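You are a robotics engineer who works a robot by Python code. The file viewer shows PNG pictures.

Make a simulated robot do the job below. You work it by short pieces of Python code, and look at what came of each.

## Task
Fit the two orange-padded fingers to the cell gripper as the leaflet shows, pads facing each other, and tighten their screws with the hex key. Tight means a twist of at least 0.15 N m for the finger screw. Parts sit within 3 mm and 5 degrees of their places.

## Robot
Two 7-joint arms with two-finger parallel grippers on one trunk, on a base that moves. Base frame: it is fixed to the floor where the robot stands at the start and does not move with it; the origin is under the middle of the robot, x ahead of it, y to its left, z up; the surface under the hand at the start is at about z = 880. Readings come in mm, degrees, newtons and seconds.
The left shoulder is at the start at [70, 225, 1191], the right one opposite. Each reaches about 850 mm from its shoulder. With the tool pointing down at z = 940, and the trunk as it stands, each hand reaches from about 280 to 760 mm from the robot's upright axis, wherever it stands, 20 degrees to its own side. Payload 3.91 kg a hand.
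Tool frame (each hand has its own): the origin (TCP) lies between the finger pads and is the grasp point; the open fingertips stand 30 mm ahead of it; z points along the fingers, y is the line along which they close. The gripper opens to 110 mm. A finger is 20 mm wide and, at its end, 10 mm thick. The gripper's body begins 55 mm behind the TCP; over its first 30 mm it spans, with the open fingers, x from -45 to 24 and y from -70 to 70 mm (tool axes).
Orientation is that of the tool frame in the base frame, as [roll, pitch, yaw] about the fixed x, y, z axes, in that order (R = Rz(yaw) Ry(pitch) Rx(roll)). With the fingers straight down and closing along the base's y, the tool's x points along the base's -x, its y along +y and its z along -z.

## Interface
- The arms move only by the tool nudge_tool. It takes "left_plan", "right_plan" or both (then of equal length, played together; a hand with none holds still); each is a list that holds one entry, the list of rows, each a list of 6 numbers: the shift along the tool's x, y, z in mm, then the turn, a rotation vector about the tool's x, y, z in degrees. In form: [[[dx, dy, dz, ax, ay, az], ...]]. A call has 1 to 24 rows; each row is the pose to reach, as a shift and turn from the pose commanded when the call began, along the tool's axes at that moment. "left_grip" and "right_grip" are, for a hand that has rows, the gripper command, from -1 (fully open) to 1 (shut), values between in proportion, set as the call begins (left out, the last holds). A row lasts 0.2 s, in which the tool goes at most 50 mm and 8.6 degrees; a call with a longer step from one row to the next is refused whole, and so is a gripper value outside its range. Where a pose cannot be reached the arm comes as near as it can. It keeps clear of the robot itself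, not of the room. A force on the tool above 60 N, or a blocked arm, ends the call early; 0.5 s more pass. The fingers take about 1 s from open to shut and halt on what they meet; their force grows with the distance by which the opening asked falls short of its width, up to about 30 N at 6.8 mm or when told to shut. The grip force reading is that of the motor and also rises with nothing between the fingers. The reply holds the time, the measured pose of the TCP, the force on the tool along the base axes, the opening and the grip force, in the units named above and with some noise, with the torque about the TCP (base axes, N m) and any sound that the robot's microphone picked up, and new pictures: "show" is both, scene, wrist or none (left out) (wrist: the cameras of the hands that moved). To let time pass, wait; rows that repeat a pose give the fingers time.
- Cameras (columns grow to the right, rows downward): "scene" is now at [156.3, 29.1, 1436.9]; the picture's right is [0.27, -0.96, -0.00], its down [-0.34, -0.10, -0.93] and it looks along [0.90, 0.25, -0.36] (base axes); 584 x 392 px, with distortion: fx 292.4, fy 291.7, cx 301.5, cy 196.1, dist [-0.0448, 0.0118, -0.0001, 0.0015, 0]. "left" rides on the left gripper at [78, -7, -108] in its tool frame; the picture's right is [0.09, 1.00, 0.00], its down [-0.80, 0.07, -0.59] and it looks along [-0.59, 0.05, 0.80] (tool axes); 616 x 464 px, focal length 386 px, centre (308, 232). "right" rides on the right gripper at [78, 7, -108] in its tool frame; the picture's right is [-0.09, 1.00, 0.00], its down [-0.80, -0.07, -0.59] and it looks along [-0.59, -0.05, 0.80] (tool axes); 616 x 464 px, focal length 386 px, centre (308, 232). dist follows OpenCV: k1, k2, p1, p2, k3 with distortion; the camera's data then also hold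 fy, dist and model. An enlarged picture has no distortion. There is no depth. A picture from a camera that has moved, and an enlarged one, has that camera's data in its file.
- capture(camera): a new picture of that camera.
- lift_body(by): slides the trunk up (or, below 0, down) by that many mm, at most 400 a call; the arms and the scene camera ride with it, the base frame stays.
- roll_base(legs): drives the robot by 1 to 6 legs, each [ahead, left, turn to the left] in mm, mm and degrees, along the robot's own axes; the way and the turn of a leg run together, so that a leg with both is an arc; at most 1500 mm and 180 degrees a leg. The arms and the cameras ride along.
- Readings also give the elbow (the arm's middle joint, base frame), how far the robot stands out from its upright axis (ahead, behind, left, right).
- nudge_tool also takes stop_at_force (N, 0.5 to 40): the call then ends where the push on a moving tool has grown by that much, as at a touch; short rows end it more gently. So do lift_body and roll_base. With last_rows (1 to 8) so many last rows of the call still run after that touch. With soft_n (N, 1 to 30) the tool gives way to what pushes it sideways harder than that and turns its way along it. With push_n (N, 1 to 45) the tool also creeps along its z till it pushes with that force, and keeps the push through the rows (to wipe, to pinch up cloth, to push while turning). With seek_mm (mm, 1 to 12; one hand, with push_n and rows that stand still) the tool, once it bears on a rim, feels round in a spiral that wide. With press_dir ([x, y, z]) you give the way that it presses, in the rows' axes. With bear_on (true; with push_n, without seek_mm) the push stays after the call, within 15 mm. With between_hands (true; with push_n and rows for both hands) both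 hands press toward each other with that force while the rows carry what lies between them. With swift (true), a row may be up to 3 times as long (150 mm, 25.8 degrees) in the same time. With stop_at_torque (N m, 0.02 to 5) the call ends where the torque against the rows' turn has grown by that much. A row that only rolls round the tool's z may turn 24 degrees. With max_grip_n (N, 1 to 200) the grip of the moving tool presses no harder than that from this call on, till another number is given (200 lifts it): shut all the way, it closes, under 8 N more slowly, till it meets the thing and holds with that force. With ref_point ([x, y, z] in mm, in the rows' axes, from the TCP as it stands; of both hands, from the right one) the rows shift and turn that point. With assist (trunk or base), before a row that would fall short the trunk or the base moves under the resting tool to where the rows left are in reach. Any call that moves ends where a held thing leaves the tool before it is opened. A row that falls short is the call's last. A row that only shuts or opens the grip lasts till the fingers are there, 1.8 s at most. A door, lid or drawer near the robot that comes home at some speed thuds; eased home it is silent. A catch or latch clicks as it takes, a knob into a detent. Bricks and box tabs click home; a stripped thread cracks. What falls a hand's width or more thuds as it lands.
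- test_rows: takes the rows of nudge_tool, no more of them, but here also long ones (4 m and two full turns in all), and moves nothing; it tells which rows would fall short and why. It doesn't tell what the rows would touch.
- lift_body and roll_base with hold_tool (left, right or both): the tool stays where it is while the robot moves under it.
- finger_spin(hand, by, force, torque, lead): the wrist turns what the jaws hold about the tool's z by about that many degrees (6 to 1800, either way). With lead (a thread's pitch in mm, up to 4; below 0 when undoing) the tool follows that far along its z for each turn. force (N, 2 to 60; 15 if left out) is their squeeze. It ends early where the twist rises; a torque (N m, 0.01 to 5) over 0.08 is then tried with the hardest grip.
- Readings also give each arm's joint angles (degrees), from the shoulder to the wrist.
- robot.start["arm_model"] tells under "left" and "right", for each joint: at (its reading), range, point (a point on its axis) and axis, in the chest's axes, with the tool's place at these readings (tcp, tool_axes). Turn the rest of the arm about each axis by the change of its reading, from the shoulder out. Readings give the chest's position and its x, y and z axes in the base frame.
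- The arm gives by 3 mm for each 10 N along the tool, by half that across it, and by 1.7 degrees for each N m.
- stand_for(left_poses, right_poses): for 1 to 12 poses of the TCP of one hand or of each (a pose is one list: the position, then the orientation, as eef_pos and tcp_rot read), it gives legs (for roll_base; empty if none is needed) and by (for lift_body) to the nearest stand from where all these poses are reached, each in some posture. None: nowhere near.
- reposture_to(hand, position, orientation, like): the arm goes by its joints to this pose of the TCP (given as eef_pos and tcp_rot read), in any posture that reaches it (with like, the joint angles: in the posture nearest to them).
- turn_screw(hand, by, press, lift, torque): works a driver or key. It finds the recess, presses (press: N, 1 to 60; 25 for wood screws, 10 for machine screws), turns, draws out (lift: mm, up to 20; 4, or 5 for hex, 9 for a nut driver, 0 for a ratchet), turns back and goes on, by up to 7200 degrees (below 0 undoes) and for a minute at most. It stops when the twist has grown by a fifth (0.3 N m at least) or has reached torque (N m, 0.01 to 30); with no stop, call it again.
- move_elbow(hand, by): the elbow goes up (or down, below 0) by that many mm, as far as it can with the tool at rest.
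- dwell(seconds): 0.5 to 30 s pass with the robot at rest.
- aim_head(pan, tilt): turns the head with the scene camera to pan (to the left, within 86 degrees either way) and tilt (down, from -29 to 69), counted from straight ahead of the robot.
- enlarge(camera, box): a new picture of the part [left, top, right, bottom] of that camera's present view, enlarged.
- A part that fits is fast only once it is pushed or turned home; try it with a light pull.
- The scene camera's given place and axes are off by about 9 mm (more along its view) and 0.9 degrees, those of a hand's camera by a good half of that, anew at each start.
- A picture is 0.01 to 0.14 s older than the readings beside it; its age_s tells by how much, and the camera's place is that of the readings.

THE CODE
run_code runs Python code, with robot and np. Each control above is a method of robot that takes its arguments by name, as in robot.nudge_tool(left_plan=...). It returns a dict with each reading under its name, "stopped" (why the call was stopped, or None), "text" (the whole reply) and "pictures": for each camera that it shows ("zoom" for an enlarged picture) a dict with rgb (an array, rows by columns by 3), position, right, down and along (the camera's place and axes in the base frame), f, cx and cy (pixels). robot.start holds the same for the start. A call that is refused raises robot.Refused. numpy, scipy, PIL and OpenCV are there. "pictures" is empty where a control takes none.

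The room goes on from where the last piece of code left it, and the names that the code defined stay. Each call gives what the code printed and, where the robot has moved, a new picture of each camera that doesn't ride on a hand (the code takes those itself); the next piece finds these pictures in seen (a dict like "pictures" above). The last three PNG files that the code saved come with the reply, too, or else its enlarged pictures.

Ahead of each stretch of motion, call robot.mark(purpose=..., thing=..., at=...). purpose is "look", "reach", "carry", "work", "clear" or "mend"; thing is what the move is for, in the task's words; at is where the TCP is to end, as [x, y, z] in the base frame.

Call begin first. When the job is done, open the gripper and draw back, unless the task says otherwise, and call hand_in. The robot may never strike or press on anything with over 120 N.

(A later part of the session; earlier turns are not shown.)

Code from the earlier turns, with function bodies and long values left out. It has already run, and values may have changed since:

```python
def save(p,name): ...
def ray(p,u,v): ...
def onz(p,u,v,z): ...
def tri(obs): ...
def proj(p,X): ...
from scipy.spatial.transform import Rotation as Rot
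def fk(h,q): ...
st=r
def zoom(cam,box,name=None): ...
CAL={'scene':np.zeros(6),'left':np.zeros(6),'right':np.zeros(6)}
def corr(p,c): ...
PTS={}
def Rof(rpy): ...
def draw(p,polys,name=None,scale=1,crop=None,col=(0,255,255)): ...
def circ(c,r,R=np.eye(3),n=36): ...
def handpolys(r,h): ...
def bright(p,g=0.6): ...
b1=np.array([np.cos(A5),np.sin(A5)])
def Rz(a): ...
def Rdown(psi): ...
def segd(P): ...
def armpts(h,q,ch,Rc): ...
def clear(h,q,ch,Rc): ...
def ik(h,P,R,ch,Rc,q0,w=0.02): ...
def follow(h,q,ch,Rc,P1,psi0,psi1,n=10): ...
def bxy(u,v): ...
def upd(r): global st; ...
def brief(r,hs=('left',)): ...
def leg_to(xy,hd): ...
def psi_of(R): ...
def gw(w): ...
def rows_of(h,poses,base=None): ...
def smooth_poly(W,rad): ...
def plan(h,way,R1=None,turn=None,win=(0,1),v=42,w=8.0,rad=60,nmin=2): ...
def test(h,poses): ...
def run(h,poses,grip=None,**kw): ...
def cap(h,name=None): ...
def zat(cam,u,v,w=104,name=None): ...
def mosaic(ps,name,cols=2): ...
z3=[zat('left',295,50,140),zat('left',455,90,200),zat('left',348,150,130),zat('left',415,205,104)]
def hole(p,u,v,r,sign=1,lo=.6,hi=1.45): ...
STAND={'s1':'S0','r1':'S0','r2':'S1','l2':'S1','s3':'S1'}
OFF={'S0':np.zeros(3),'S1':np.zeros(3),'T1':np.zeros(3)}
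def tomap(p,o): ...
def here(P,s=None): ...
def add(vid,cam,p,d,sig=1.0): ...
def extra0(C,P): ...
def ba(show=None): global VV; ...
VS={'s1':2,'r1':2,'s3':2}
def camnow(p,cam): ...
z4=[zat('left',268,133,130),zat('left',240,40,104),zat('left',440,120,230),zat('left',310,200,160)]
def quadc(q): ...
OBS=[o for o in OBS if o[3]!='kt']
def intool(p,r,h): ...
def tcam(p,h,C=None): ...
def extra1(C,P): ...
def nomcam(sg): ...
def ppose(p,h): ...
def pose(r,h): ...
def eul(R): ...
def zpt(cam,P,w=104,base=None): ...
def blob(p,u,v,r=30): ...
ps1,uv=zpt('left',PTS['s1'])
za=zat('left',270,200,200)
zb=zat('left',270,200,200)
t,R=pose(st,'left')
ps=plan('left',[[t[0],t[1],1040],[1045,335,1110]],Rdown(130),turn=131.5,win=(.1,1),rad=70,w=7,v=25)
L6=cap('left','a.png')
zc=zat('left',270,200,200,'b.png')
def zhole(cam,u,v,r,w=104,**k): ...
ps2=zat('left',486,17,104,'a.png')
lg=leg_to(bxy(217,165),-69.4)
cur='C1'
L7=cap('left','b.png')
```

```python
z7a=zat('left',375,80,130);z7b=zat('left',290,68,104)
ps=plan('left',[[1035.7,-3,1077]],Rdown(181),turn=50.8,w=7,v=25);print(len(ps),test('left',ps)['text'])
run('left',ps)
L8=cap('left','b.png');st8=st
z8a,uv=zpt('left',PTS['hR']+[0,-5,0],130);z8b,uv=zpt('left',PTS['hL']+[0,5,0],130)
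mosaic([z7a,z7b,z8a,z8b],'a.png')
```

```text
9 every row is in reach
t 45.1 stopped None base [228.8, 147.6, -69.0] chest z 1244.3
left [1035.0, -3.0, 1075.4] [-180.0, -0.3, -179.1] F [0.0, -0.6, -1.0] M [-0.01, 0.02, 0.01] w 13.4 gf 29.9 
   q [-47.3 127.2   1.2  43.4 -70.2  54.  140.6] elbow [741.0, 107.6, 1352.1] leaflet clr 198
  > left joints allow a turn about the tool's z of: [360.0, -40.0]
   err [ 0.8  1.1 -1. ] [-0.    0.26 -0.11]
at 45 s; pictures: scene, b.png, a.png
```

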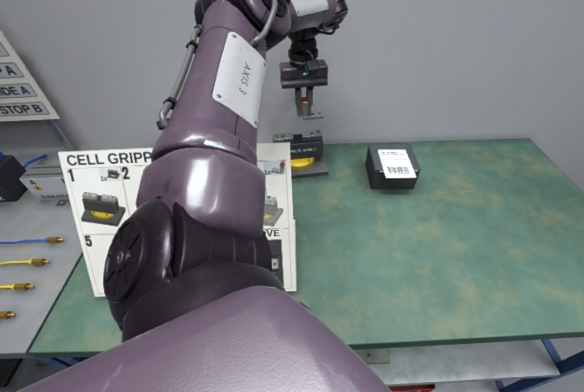

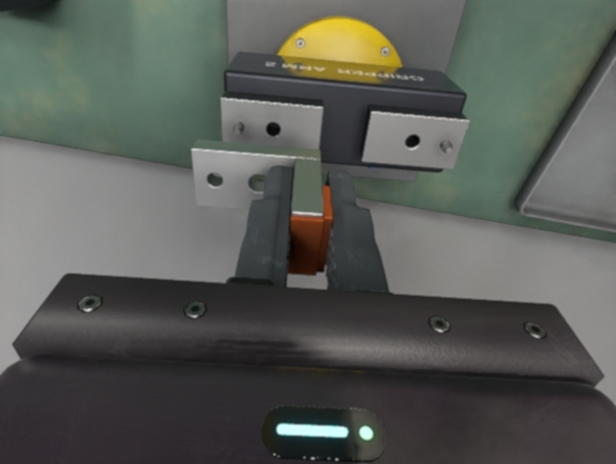

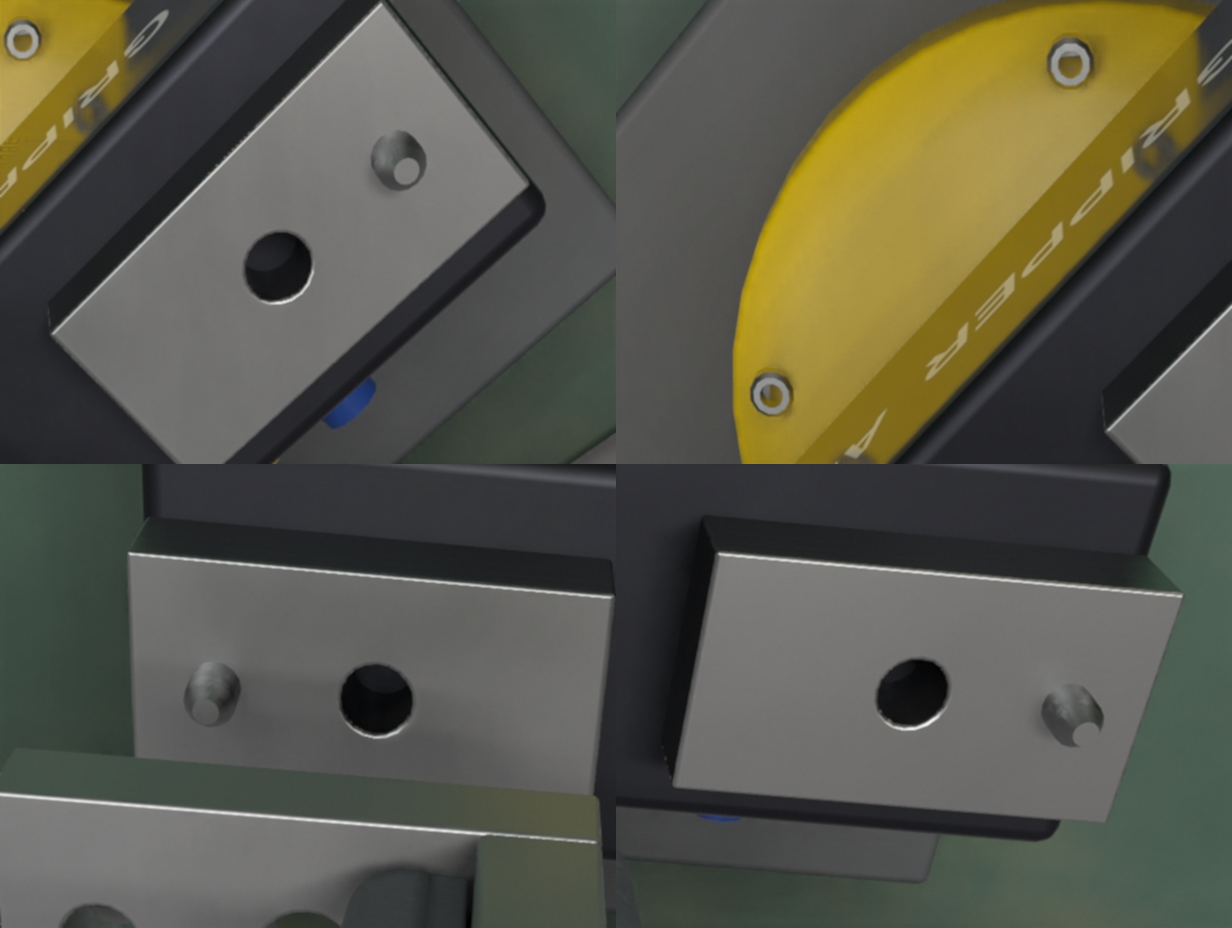

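```python
add('l7','left',z7a,dict(hL=hole(z7a,278,267,35),pL=(406,170.5)))
add('l7','left',z7b,dict(fL=(454,63),fR=(154,395.5)),1.5)
add('l8','left',z8a,dict(hR=hole(z8a,376,236,36),pR=(205,248)))
add('l8','left',z8b,dict(hL=hole(z8b,297,229,36),pL=(470,270)))
VS.update(l7=1.8,l8=1.8)
PTS['pR']=PTS['hR']+[0,-19,7];PTS['pL']=PTS['hL']+[0,19,7]
def extra2(C,P):
    d=P['hL']-P['hR'];d/=np.linalg.norm(d);s=np.linalg.norm(P['A_p']-P['A_s'])
    return list((P['pL']-P['hL']-d*s)[:2]/.1)+list((P['pR']-P['hR']+d*s)[:2]/.1)+[(P['pL'][2]-P['pR'][2])/.1]
EXTRA=[extra0,extra1,extra2]
ba(show=['hL','hR','pL','pR','A_p','A_s'])
print(np.linalg.norm(PTS['hL']-PTS['hR']),np.linalg.norm(PTS['A_p']-PTS['A_s']))
def view_tool(vid,cam):
    p=[o[2] for o in OBS if o[0]==vid][0]
    q=tomap(corr(p,CAL[cam]+VV[vid]),OFF[STAND[vid]]);n=tcam(p,cam)
    M=np.array([q[k] for k in ('right','down','along')]).T;N=np.array([n[k] for k in ('right','down','along')]).T
    R=Rot.from_matrix(M@N.T).as_matrix();return q['position']-R@n['position'],R
t,R=view_tool('l8','left');print(t,eul(R))
for n in ['hL','hR','pL','pR']: print(n,(R.T@(PTS[n]-t)).round(2))
# plate size from the tray view
t4,R4=view_tool('l4','left');q=tomap(corr(z4[0],CAL['left']+VV['l4']),OFF['T1']);zt=PTS['B_p'][2]
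c=[onz(q,*uv,zt) for uv in [(77,39),(86,255),(520,77)]];print('plate w,l',np.linalg.norm(c[0]-c[1]),np.linalg.norm(c[0]-c[2]))
zd=zat('left',258,182,150,'a.png');q=tcam(zc,'left')
for zB in (36,38,40):
    c=[onz(q,*uv,zB) for uv in [(67,74),(82,247),(463,105)]];print(zB,np.round(c,2).tolist(),np.linalg.norm(c[0]-c[1]).round(2),np.linalg.norm(c[0]-c[2]).round(2),onz(q,138,170.5,zB).round(2))
```

```text
hole 277.5 266.3 axes 65.1 71.5 65
  hole 375.8 235.2 axes 70.5 72.6 57
  hole 295.8 228.6 axes 63.7 75.4 65
cost 14.3 n 70
scene [-1.97  2.56  1.29 -0.48 -0.63  0.35] [4.1  4.23 3.01 0.26 0.26 0.21]
left [-0.16 -1.61 -8.23  0.39  0.1  -0.14] [0.46 1.28 1.57 0.14 0.15 0.16]
right [-0.82 -2.75 -0.52  0.25 -0.18 -0.25] [2.36 2.45 2.45 0.2  0.18 0.19]
A_p [1103.   382.2  888.1] [0.7 0.6 2.2]
A_s [1089.2  369.   888.1] [0.7 0.6 2.2]
hL [1033.7   58.4  979.3] [1.9 1.5 2.4]
hR [1035.   -21.9  979.3] [2.2 1.9 2.4]
pL [1033.3   77.5  987.7] [1.9 1.5 2.4]
pR [1035.3  -40.9  987.7] [2.2 2.  2.4]
S0 [-3.36 -3.93 -0.13] [4.35 3.64 0.29]
S1 [-3.79 -0.96 -0.14] [2.54 2.15 0.21]
C1 [ 0.49 -2.34 -0.09] [2.19 1.84 0.35]
80.31094111938032 19.063563048364497
[1036.39684232   -4.2976601  1076.05232944] [-179.97   -0.28 -179.16]
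hL [ 1.2  60.47 96.72]
hR [  1.19 -19.85  96.75]
pL [ 1.27 79.55 88.28]
pR [  1.22 -38.9   88.33]
plate w,l 27.60290123003575 53.79357038731052
36 [[13.66, -49.67, 36.0], [-13.94, -49.82, 36.0], [13.95, 4.06, 36.0]] 27.6 53.73 [ -0.28 -40.88  36.  ]
38 [[12.72, -50.23, 38.0], [-15.24, -50.39, 38.0], [13.02, 4.22, 38.0]] 27.96 54.45 [ -1.4  -41.32  38.  ]
40 [[11.78, -50.79, 40.0], [-16.55, -50.95, 40.0], [12.08, 4.37, 40.0]] 28.33 55.16 [ -2.52 -41.77  40.  ]
at 45 s; pictures: a.png
```

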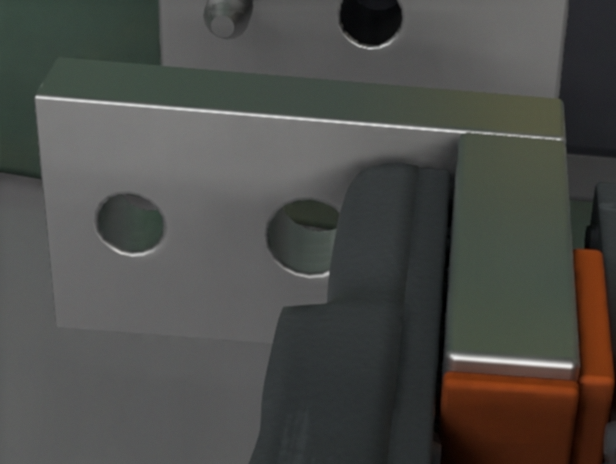

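```python
def rel(h,d,n=4,grip=None,prof=None,**kw):
    d=np.array(list(d)+[0]*(6-len(d)),float)
    ss=prof or [(1-np.cos(np.pi*(i+1)/(n+.3)))/(1-np.cos(np.pi*n/(n+.3))) for i in range(n)]
    a={h+'_plan':[[[float(x) for x in d*s] for s in ss]]}
    if grip is not None: a[h+'_grip']=grip
    upd(robot.nudge_tool(**a,**kw));brief(st,(h,));return st
rel('left',[1.67,2.05,37],5)
def ztool(h,P,w=104):
    b=tcam(cap(h),h);p=zat(h,*proj(b,P),w);return p,proj(tcam(p,h),P)
p1,uv=ztool('left',[-.45,58.4+5,59.7],150);q=tcam(p1,'left');uv=proj(q,[-.45,58.4,59.7]);hl=hole(p1,*uv,37)
for zz in (59,59.7,60.5): print(onz(q,*hl,zz).round(2))
p2=zat('left',258,172,180)
p3,uv=zpt('scene',PTS['hR']+[0,20,15],60)
mosaic([p1,p2,p3],'a.png')
```

```text
t 46.5 stopped None base [228.8, 147.6, -69.0] chest z 1244.3
left [1032.3, -0.1, 1038.1] [-180.0, -0.3, -179.2] F [0.3, 0.6, -0.6] M [0.0, -0.02, 0.0] w 13.4 gf 30.2 
   q [-48.4 123.4   4.9  46.7 -67.2  48.3 143.5] elbow [750.0, 120.0, 1341.2] leaflet clr 181
  > left joints allow a turn about the tool's z of: [360.0, -40.0]
  hole 262.7 226.5 axes 60.0 74.5 64
[ 0.13 57.4  59.  ]
[-0.21 57.66 59.7 ]
[-0.6  57.96 60.5 ]
at 46 s; pictures: scene, a.png
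```

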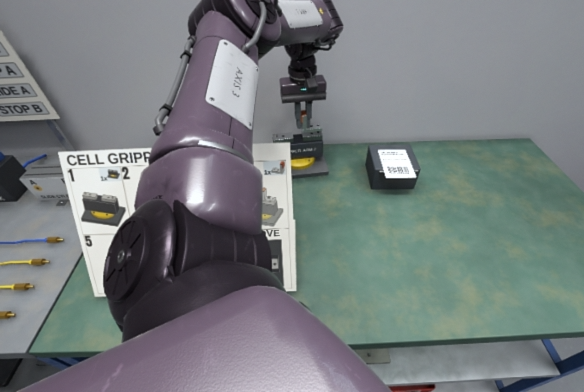

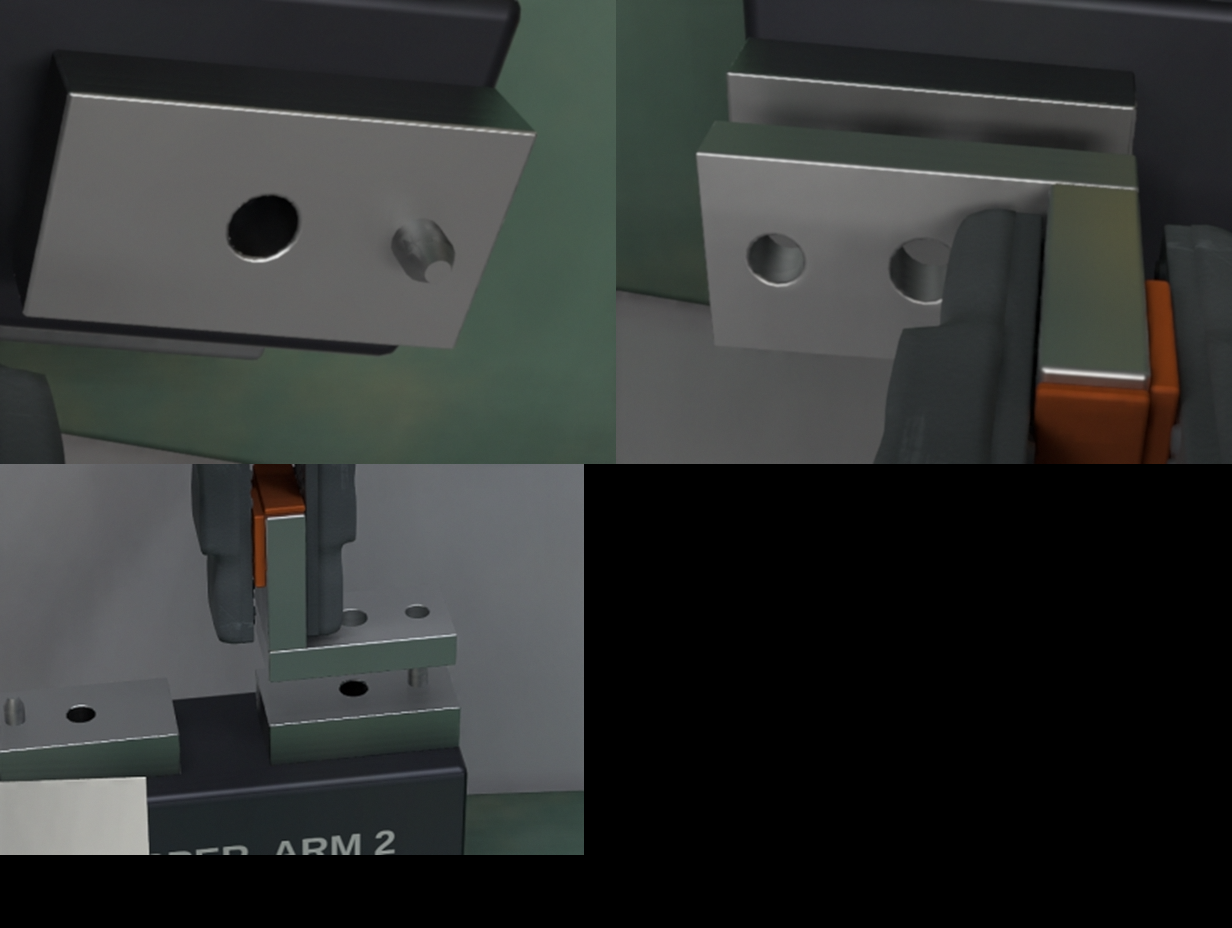

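```python
rows=[[.2,-.6,d,0,0,0] for d in (2,4.5,7,9,11,12.5,14,15,16,17)]
upd(robot.nudge_tool(left_plan=[rows],stop_at_force=6));brief(st)
p1,uv=ztool('left',[-.45,58.4+5,46],150);q=tcam(p1,'left');uv=proj(q,[-.45,58.4,46]);hl=hole(p1,*uv,37)
for zz in (45,46,47): print(onz(q,*hl,zz).round(2))
p2=zat('left',258,172,180)
p3,uv=zpt('scene',PTS['hR']+[0,20,15],60)
mosaic([p1,p2,p3],'a.png')
```

```text
t 48.8 stopped None base [228.8, 147.6, -69.0] chest z 1243.7
left [1032.6, -1.4, 1024.1] [-180.0, -0.1, -179.1] F [-0.2, 1.0, 3.5] M [0.0, 0.0, 0.03] w 13.4 gf 30.0 
   q [-50.  122.4   6.4  47.3 -65.5  46.9 145. ] elbow [751.0, 121.5, 1333.9] leaflet clr 173
  > left joints allow a turn about the tool's z of: [360.0, -40.0]
  hole 263.8 231.8 axes 62.0 78.9 61
[-0.34 57.88 45.  ]
[-0.87 58.29 46.  ]
[-1.4  58.71 47.  ]
at 49 s; pictures: scene, a.png
```

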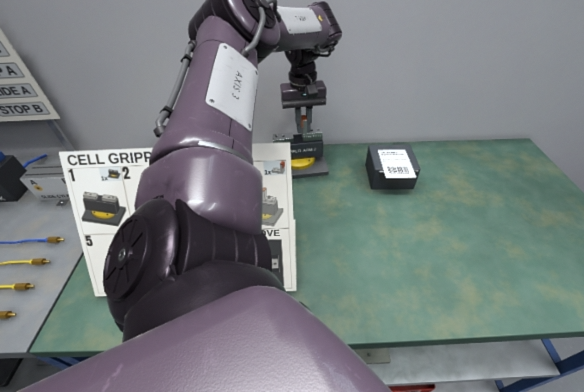

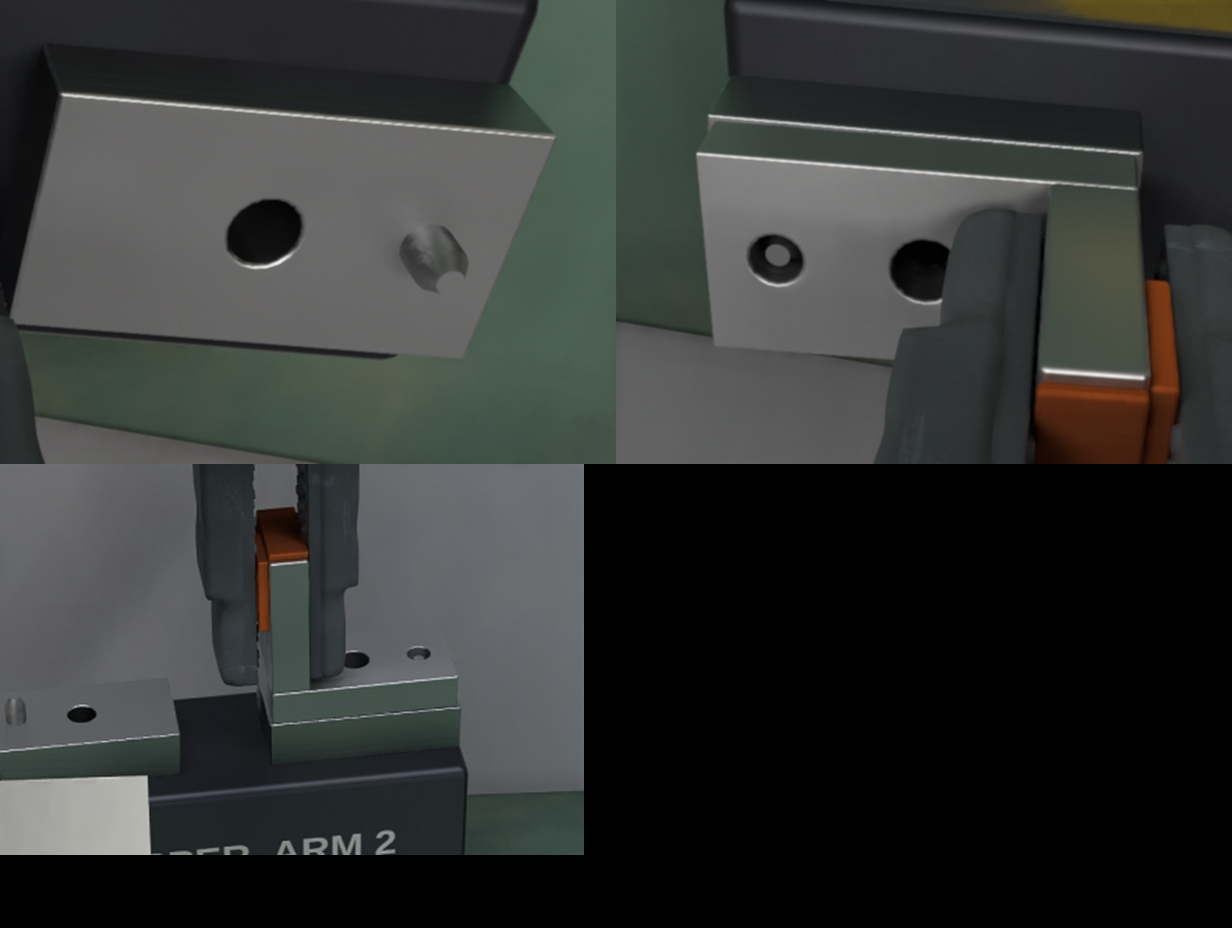

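```python
robot.mark(purpose='clear',thing='first orange-padded finger',at=[1033,0,1090])
upd(robot.nudge_tool(left_plan=[[[0]*6]],left_grip=gw(28)));brief(st)
t,R=pose(st,'left')
robot.mark(purpose='reach',thing='first finger screw',at=[1058,463,933])
ps=plan('left',[[t[0],t[1],1098],[1029,152,1050]],Rdown(91),turn=-90,win=(.25,1),rad=25,w=8,v=35);print(len(ps),test('left',ps)['text'])
print([p[0].round().tolist() for p in ps[:6]])
run('left',ps)
if not st['stopped']:
    p3,uv=zpt('scene',PTS['hR']+[0,20,15],60)
    upd(robot.roll_base(legs=[leg_to(bxy(217,480),-69.4)]));brief(st);cur='T2';OFF[cur]=np.zeros(3)
    L9=cap('left');mosaic([p3,L9],'a.png')
    for n in ['A_p','A_s','s1','s2','k6','g1','g2']: print(n,proj(camnow(L9,'left'),PTS[n]).round())
```

```text
t 50.5 stopped None base [228.8, 147.6, -69.0] chest z 1243.0
left [1032.5, -1.7, 1024.1] [180.0, -0.4, -179.1] F [-1.0, -0.6, 0.7] M [-0.03, 0.0, -0.02] w 28.5 gf 0.1 
   q [-49.8 122.5   6.2  47.4 -65.8  47.  144.8] elbow [753.3, 123.3, 1335.3] leaflet clr 173
  > left_mean force: [-0.04, 0.22, 0.3]
  > right_mean force: [0.3, 0.08, 0.1]
  > left joints allow a turn about the tool's z of: [360.0, -40.0]
15 every row is in reach
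[[1033.0, 0.0, 1036.0], [1033.0, 0.0, 1064.0], [1033.0, 3.0, 1086.0], [1033.0, 15.0, 1092.0], [1032.0, 29.0, 1089.0], [1032.0, 42.0, 1085.0]]
t 53.8 stopped None base [228.8, 147.6, -69.0] chest z 1245.0
left [1027.0, 148.9, 1047.8] [180.0, 0.2, 91.2] F [0.2, 0.7, -0.3] M [-0.02, -0.04, 0.01] w 28.5 gf 0.1 
   q [-10.4 122.  -40.   65.4 -52.3  49.1  54.3] elbow [728.3, 213.7, 1386.5] leaflet clr 203
  > left joints allow a turn about the tool's z of: [320.0, -140.0]
   err [ 0.2 -2.2 -1.6] [-0.34  0.13  0.22]
t 56.5 stopped None base [265.7, 455.7, -69.4] chest z 1244.3
left [1060.9, 459.6, 1047.1] [179.9, 0.2, 90.8] F [-0.2, -0.1, 0.5] M [0.03, 0.01, -0.03] w 28.5 gf 0.2 
   q [-10.5 122.1 -39.9  65.6 -52.3  48.8  54.3] elbow [760.9, 522.4, 1387.5] leaflet clr 204
A_p [346. 203.]
A_s [328. 215.]
s1 [301. 104.]
s2 [368. 119.]
k6 [212. 202.]
g1 [234. 296.]
g2 [326. 265.]
at 57 s; pictures: scene, a.png
```

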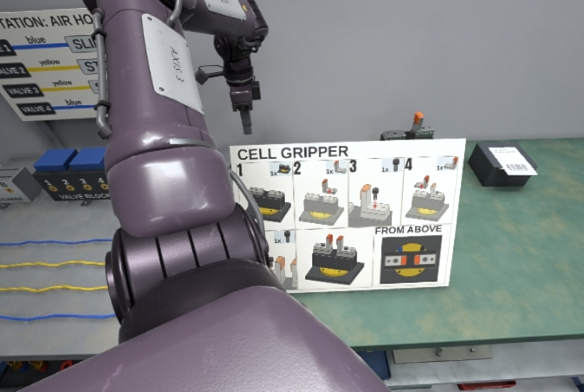

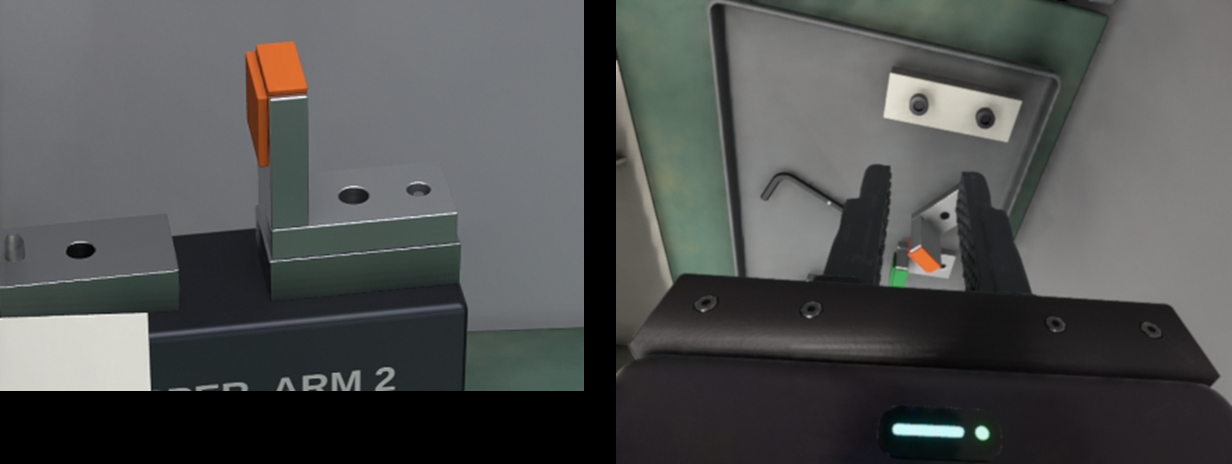

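```python
za=zat('left',335,108,150);
p,uv=zhole('left',329,215.5,4.5);add('l9','left',p,{'A_s':uv},1)
pk,uv=zpt('left',PTS['k6']);add('l9','left',pk,dict(k6=blob(pk,*uv)),1.5);VS['l9']=1.8
zs1=zat('left',303,104,104);zs2=zat('left',369,118,104)
mosaic([za,pk,bright(zs1),bright(zs2)],'a.png')
```

```text
hole 307.8 233.6 axes 53.0 62.7 66
at 57 s; pictures: a.png
```

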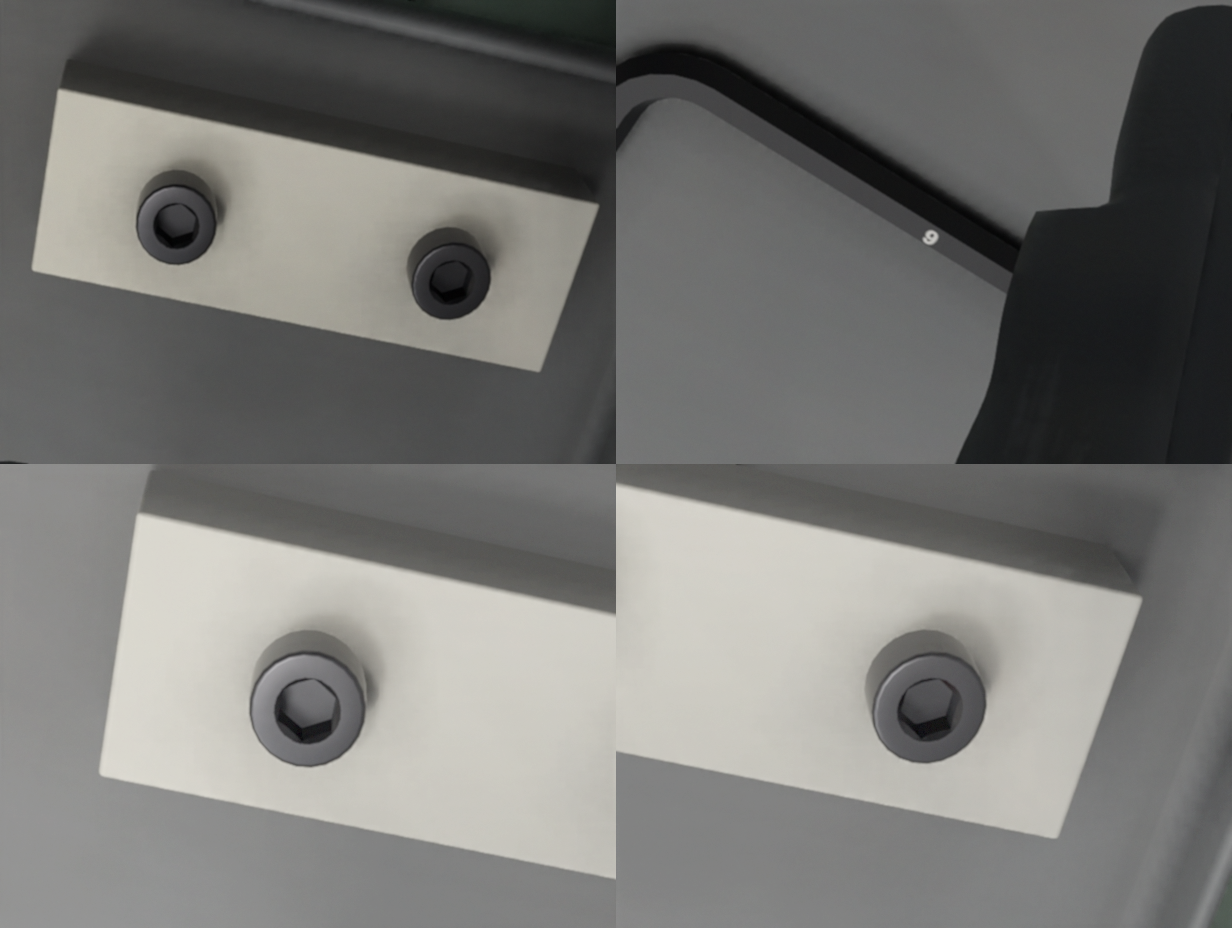

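```python
add('l9','left',zs1,dict(s1=(307.5,246)),1);add('l9','left',zs2,dict(s2=(313.5,245)),1)
add('l5','left',ps1,dict(s1=(303,252)),1.5);add('l6','left',ps2,dict(s2=(319.5,104.5)),1.2)
add('l9','left',za,dict(bk1=(33,270),bk2=(540,372),bk3=(599,205)),1);add('l6','left',ps2,dict(bk2=(258,323),bk3=(478,162)),1.5);add('l4','left',z4[1],dict(bk1=(491,435)),2);add('l3','left',z3[0],dict(bk1=(451,119)),1.5)
ba(show=['s1','s2','bk1','bk2','bk3'])
t,R=view_tool('l9','left');P=R.T@(PTS['s1']-t);print(P,eul(R))
tt,RR=pose(st,'left');tgt=tt+RR@P+[0,0,45]
ps=plan('left',[tgt],Rdown(91),v=30)
run('left',ps,grip=gw(24))
p1,uv=ztool('left',[0,0,45],150);print(uv)
draw(bright(tcam(p1,'left')),[circ([0,0,45],6.5)],'a.png',2)
```

```text
cost 17.8 n 83
scene [-1.88  1.81  1.51 -0.49 -0.65  0.41] [4.1  4.2  2.99 0.26 0.25 0.21]
left [-0.19 -1.72 -8.28  0.35  0.11 -0.13] [0.45 1.23 1.54 0.12 0.15 0.16]
right [-0.91 -2.8  -0.16  0.21 -0.16 -0.21] [2.35 2.44 2.44 0.19 0.17 0.19]
bk1 [1035.9  449.2  897.8] [0.6 0.5 2.3]
bk2 [1125.6  440.5  898. ] [0.7 0.6 2.3]
bk3 [1128.5  470.2  897.8] [0.8 0.7 2.3]
s1 [1059.1  462.   905.8] [0.6 0.5 2.2]
s2 [1105.3  457.5  905.8] [0.7 0.6 2.2]
S1 [-4.43 -1.15 -0.15] [2.46 2.12 0.2 ]
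C1 [ 0.52 -2.28 -0.19] [2.16 1.8  0.34]
T2 [-0.69  0.79  0.06] [1.34 1.17 0.17]
[  0.83523363  -3.33379785 142.16217588] [1.7992e+02 1.7000e-01 9.1020e+01]
t 57.9 stopped None base [265.7, 455.6, -69.4] chest z 1244.0
left [1058.8, 460.3, 951.0] [179.9, -0.1, 90.8] F [-1.4, -0.3, -0.1] M [0.03, -0.01, -0.02] w 23.5 gf 0.0 
   q [-15.9 111.6 -35.6  64.4 -47.5  39.6  56.5] elbow [780.0, 528.9, 1338.5] leaflet clr 147
  > left joints allow a turn about the tool's z of: [310.0, -140.0]
   err [ 0.2 -1.5 -0.1] [ 0.09  0.02 -0.13]
[308.00613851 231.8965479 ]
at 58 s; pictures: scene, a.png
```

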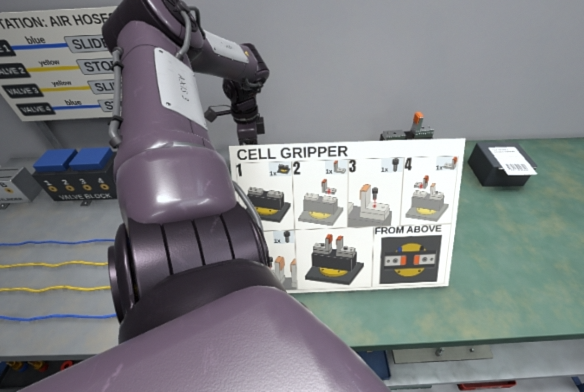

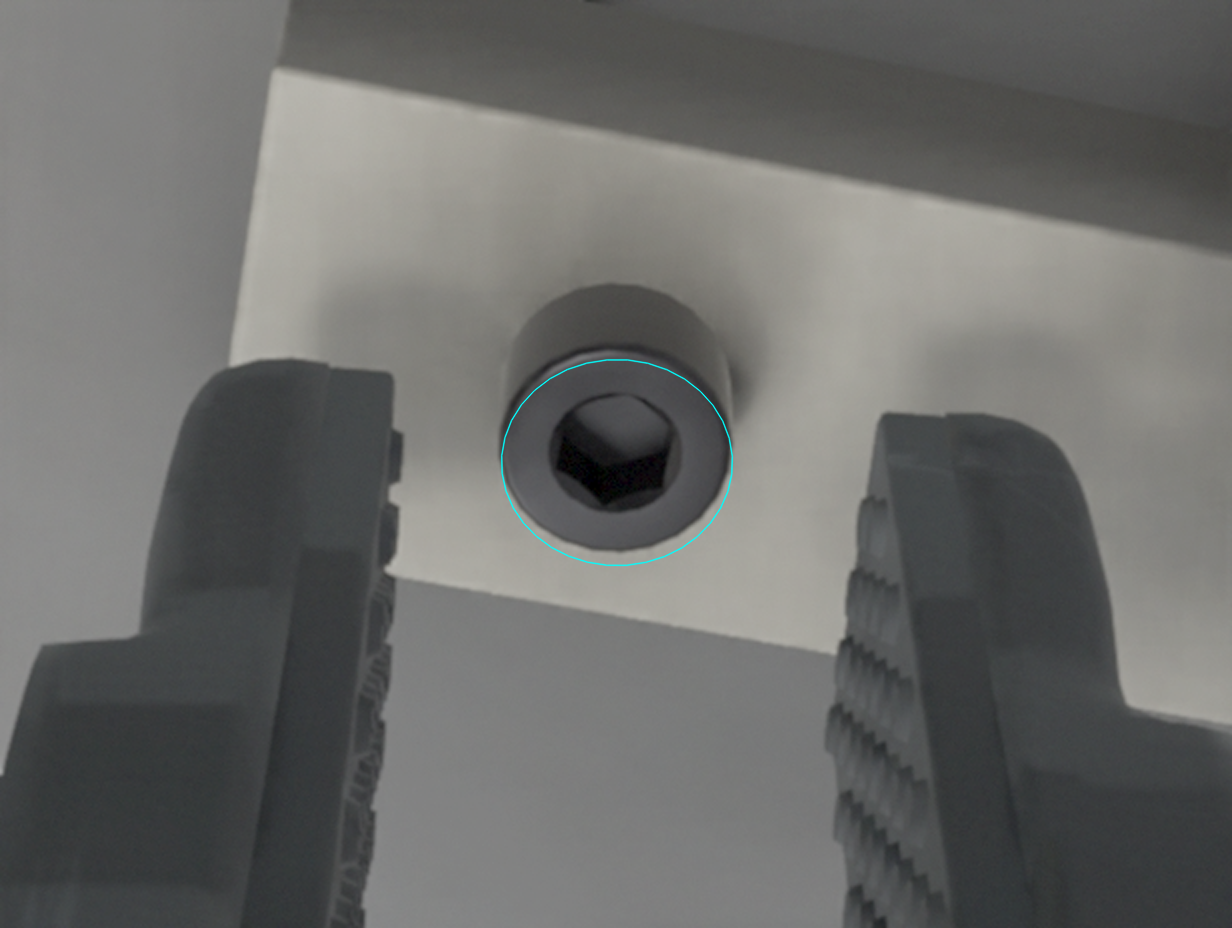

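```python
rows=[[.7,0,d,0,0,0] for d in (4,9,13,16,17.5,18.5,19.5,20.5,21.5,22.5)]
upd(robot.nudge_tool(left_plan=[rows],stop_at_force=3));brief(st)
p1,uv=ztool('left',[0,0,28],150)
p2,uv=ztool('left',[-5,46,26],104)
mosaic([draw(bright(tcam(p1,'left')),[circ([0,0,26.5],6.5)]),bright(p2)],'a.png')
```

```text
t 59.7 stopped stopped in row 6 (left hand): the force on the tool changed by as much as was asked; the commanded pose now lies on the row's line, as far along as the tool got base [265.7, 455.6, -69.4] chest z 1244.0
left [1057.6, 461.5, 934.4] [179.9, 0.0, 90.8] F [-0.4, -0.3, 2.0] M [-0.01, 0.0, -0.02] w 23.3 gf 0.1 
   q [-18.5 109.6 -33.6  63.2 -46.5  38.6  56.5] elbow [785.6, 530.9, 1326.4] leaflet clr 137
  > left joints allow a turn about the tool's z of: [300.0, -140.0]
  > stopped in row 6 (left hand): the force on the tool changed by as much as was asked; the commanded pose now lies on the row's line, as far along as the tool got
at 60 s; pictures: scene, a.png
```

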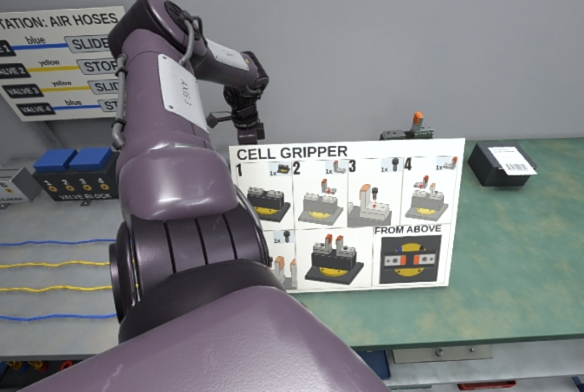

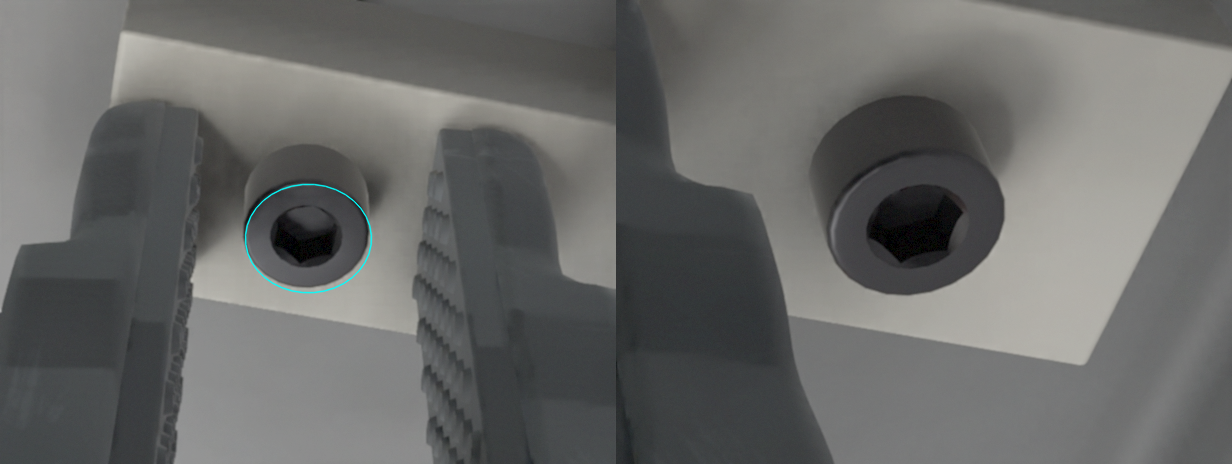

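```python
upd(robot.nudge_tool(left_plan=[[[0,0,-.9,0,0,0]]*5],left_grip=1));brief(st)
pa,uv=ztool('left',[0,0,34],150)
robot.mark(purpose='carry',thing='first finger screw',at=[1035,-22,1033])
upd(robot.nudge_tool(left_plan=[[[0,0,-d,0,0,0] for d in (2,6,12,20,30,40)]]));brief(st)
pb,uv=ztool('left',[0,0,34],150)
mosaic([bright(pa),bright(pb)],'a.png')
```

```text
t 61.2 stopped None base [265.7, 455.6, -69.4] chest z 1244.0
left [1057.7, 461.3, 934.9] [-180.0, 0.0, 90.8] F [0.0, 0.1, -0.3] M [-0.02, -0.03, 0.0] w 11.7 gf 30.4 
   q [-18.7 109.7 -33.5  63.2 -46.6  38.8  56.5] elbow [785.6, 530.9, 1326.4] leaflet clr 137
  > left_mean force: [0.39, 0.08, -0.29]
  > right_mean force: [0.02, -0.14, 0.11]
  > left joints allow a turn about the tool's z of: [300.0, -140.0]
t 62.9 stopped None base [265.7, 455.6, -69.4] chest z 1244.0
left [1057.3, 461.8, 973.9] [-180.0, 0.0, 90.8] F [0.2, -0.1, 0.0] M [-0.02, 0.01, -0.03] w 11.7 gf 29.7 
   q [-12.8 113.8 -37.5  65.4 -49.4  41.   55.6] elbow [779.9, 534.3, 1347.4] leaflet clr 159
  > left joints allow a turn about the tool's z of: [310.0, -140.0]
at 63 s; pictures: scene, a.png
```

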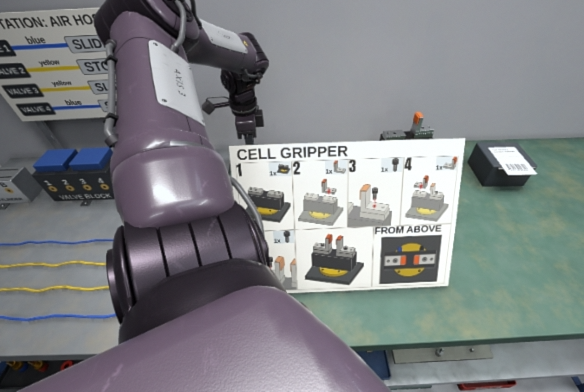

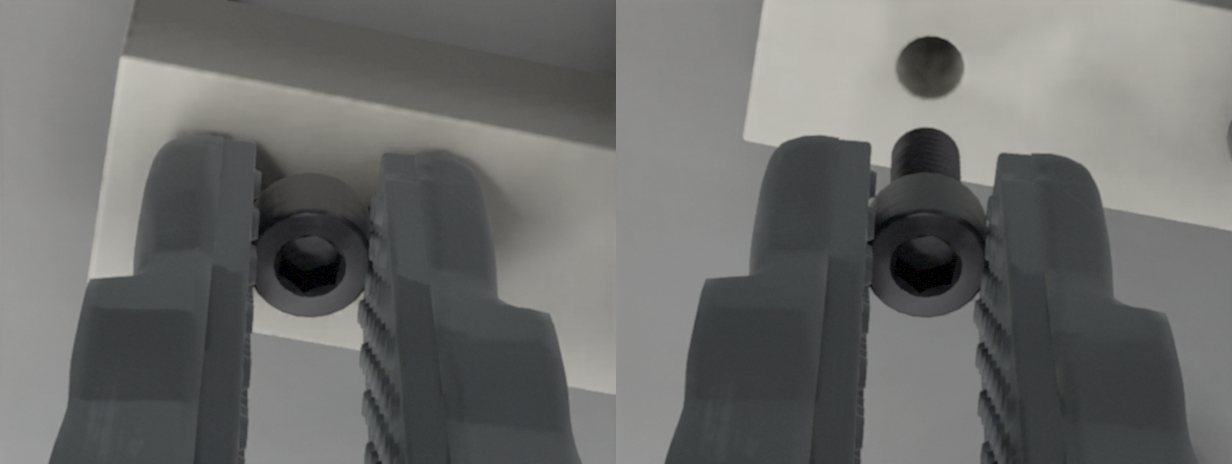

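```python
q=tcam(pb,'left');print('head',onz(q,310,266,28.5),'block hole',onz(q,*hole(pb,314,67,32),76.5),[onz(q,310,128,zz).round(1) for zz in (50,52,54,56)])
t,R=pose(st,'left')
ps=plan('left',[[t[0],t[1],1010],[1062,272,1112]],Rdown(91),rad=30,v=38);print(len(ps),test('left',ps)['text'])
run('left',ps)
if not st['stopped']:
    upd(robot.roll_base(legs=[leg_to(bxy(218,165),-69.4)]));brief(st);cur='C2';OFF[cur]=OFF['C1'].copy()
    L10=cap('left');p1,uv=zpt('left',PTS['hR']+[0,5,15],130);p2,uv=zpt('left',PTS['hL'],130)
    t,R=pose(st,'left');p3,uv=zpt('scene',t+[0,0,-40],60)
    mosaic([L10,p1,p2,p3],'a.png')
```

```text
hole 313.5 67.3 axes 62.8 67.7 69
head [-0.90071947  0.29454601 28.5       ] block hole [6.16834242e-02 7.00797983e-01 7.65000000e+01] [array([ 4.4, -0.2, 50. ]), array([ 3.4, -0.1, 52. ]), array([ 2.4,  0. , 54. ]), array([ 1.5,  0.1, 56. ])]
9 every row is in reach
t 65.3 stopped None base [265.7, 455.6, -69.4] chest z 1243.6
left [1061.3, 271.7, 1111.3] [-180.0, 0.0, 90.8] F [-0.4, -0.5, 0.8] M [0.01, 0.02, 0.01] w 11.7 gf 30.0 
   q [-43.5 136.3 -12.8  48.7 -53.8  65.5  67.4] elbow [753.0, 394.7, 1386.2] leaflet clr 224
  > left joints allow a turn about the tool's z of: [350.0, -130.0]
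   err [ 0.3  0.2 -1.6] [-0.03  0.09 -0.16]
t 68.3 stopped None base [233.5, 150.5, -69.0] chest z 1244.9
left [1029.5, -33.5, 1110.8] [-180.0, -0.1, 90.9] F [-0.1, 0.1, -0.5] M [0.02, 0.0, 0.02] w 11.7 gf 30.1 
   q [-43.5 136.3 -12.8  48.8 -53.8  65.5  67.4] elbow [721.8, 91.0, 1385.9] leaflet clr 225
at 68 s; pictures: scene, a.png
```

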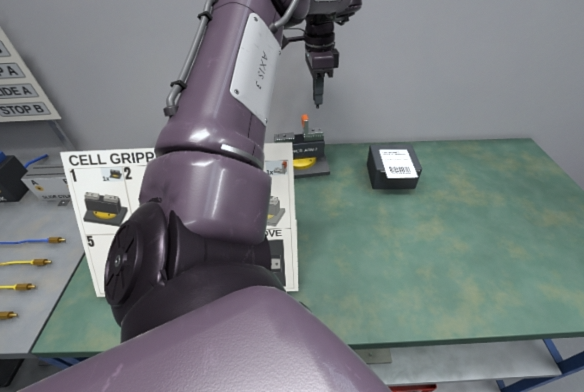

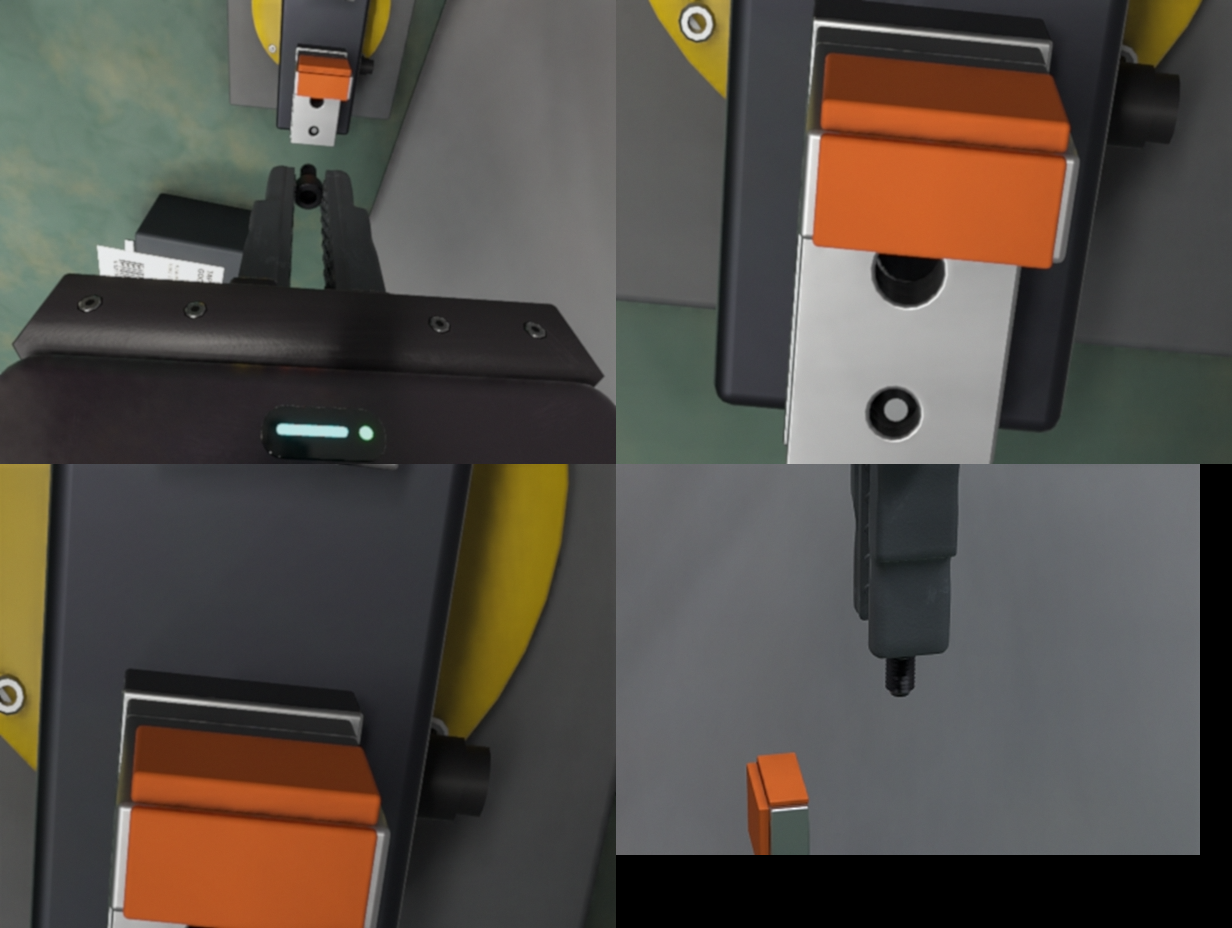

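```python
t,R=pose(st,'left');q=tcam(p1,'left');zp=t[2]-988.6
H=onz(q,293.5,272,zp);Pn=onz(q,*hole(p1,278,412,27),zp);print(zp,H,Pn,np.linalg.norm(H-Pn),onz(q,280,410,zp+.9))
U=[onz(q,*uv,zp-43.5) for uv in [(205,137),(449,156),(435,267),(198,245)]];print(np.round(U,2),np.mean(U,0)-H)
UH=np.mean(U,0)-H
d=H-[-.5,.3,56.5]
rows=[[d[0]*a,d[1]*a,d[2]*b,0,0,0] for a,b in [(.2,.06),(.6,.22),(.9,.45),(1,.68),(1,.86),(1,.96),(1,1)]]
upd(robot.nudge_tool(left_plan=[rows]));brief(st)
p1,uv=ztool('left',[5,0,30],170)
t,R=pose(st,'left');p3,uv=zpt('scene',t+[0,0,-45],60)
mosaic([bright(p1),p3],'a.png')
```

```text
hole 276.7 412.9 axes 52.0 54.7 72
123.78470263929955 [ 10.60884322   4.75632934 123.78470264] [ -8.40761213   4.4593221  123.78470264] 19.01877460737909 [ -8.30665151   4.91188292 124.68470264]
[[36.73 -7.82 80.28]
 [37.14 17.04 80.28]
 [25.92 17.3  80.28]
 [25.95 -7.74 80.28]] [ 20.82779713  -0.06073784 -43.5       ]
t 70.0 stopped None base [233.5, 150.5, -69.0] chest z 1244.3
left [1031.8, -22.9, 1042.6] [-180.0, -0.1, 90.9] F [0.0, -0.3, -0.2] M [0.02, -0.01, -0.01] w 11.7 gf 29.8 
   q [-47.  130.1  -7.3  51.8 -50.1  56.5  70. ] elbow [738.7, 105.5, 1360.9] leaflet clr 189
  > left joints allow a turn about the tool's z of: [340.0, -130.0]
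at 70 s; pictures: scene, a.png
```

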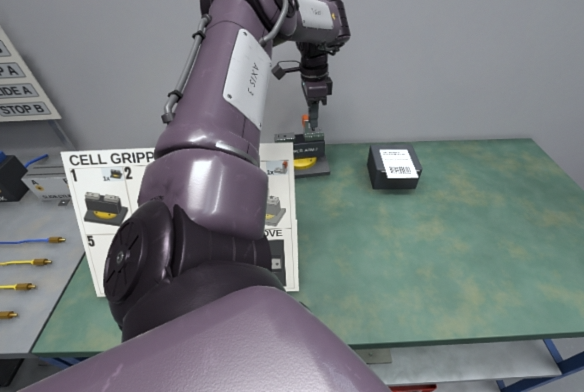

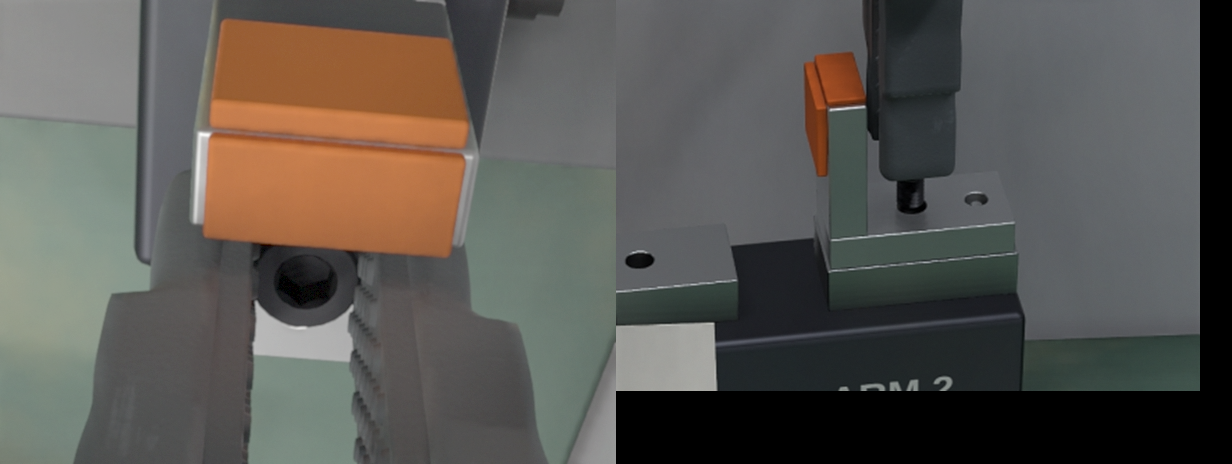

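```python
q=tcam(p1,'left')
for zz in (11,12,13,14):
    U=[onz(q,*uv,zz) for uv in [(209,138),(466,155),(449,257),(203,238)]];print(zz,(np.mean(U,0)-UH).round(2),np.linalg.norm(U[0]-U[1]).round(2),np.linalg.norm(U[2]-U[3]).round(2))
U=[onz(q,*uv,12.8) for uv in [(209,138),(466,155),(449,257),(203,238)]];d=np.mean(U,0)-UH-[-.5,.3,0];print(d)
assert np.abs(d[:2]).max()<1.5
rows=[[d[0]*.7,d[1],z_,0,0,0] for z_ in (1.5,4,6.5,9,11,12.5,14,15,16,17,18,19)]
upd(robot.nudge_tool(left_plan=[rows],stop_at_force=4));brief(st)
p1,uv=ztool('left',[5,0,30],170)
t,R=pose(st,'left');p3,uv=zpt('scene',t+[0,0,-35],60)
mosaic([bright(p1),p3],'a.png')
```

```text
11 [-1.38  1.13 54.5 ] 25.13 25.25
12 [-1.89  1.2  55.5 ] 25.33 25.45
13 [-2.41  1.27 56.5 ] 25.53 25.65
14 [-2.93  1.34 57.5 ] 25.73 25.85
[-1.80864074  0.95879465 56.3       ]
Traceback (most recent call last):
  File "code49", line 5, in <module>
    assert np.abs(d[:2]).max()<1.5
           ^^^^^^^^^^^^^^^^^^^^^^^
AssertionError
at 70 s; pictures: none, as the robot has not moved
```

```python
rows=[[-.5,.8,z_,0,0,0] for z_ in (.7,2.5,5,7.5,9.5,11,12.5,13.5,14.5,15.5,16.5,17.5)]
upd(robot.nudge_tool(left_plan=[rows],stop_at_force=4));brief(st)
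p1,uv=ztool('left',[5,0,30],170)
t,R=pose(st,'left');p3,uv=zpt('scene',t+[0,0,-35],60)
mosaic([bright(p1),p3],'a.png')
```

```text
t 73.0 stopped stopped in row 12 (left hand): the force on the tool changed by as much as was asked; the commanded pose now lies on the row's line, as far along as the tool got base [233.5, 150.5, -69.0] chest z 1244.3
left [1033.8, -23.3, 1028.9] [-180.0, 0.0, 90.9] F [0.1, -0.8, 1.6] M [-0.03, 0.0, 0.03] w 11.7 gf 30.0 
   q [-48.8 129.2  -6.   51.5 -48.9  55.6  70.8] elbow [741.2, 102.3, 1357.3] leaflet clr 181
  > left joints allow a turn about the tool's z of: [330.0, -120.0]
  > stopped in row 12 (left hand): the force on the tool changed by as much as was asked; the commanded pose now lies on the row's line, as far along as the tool got
at 73 s; pictures: scene, a.png
```

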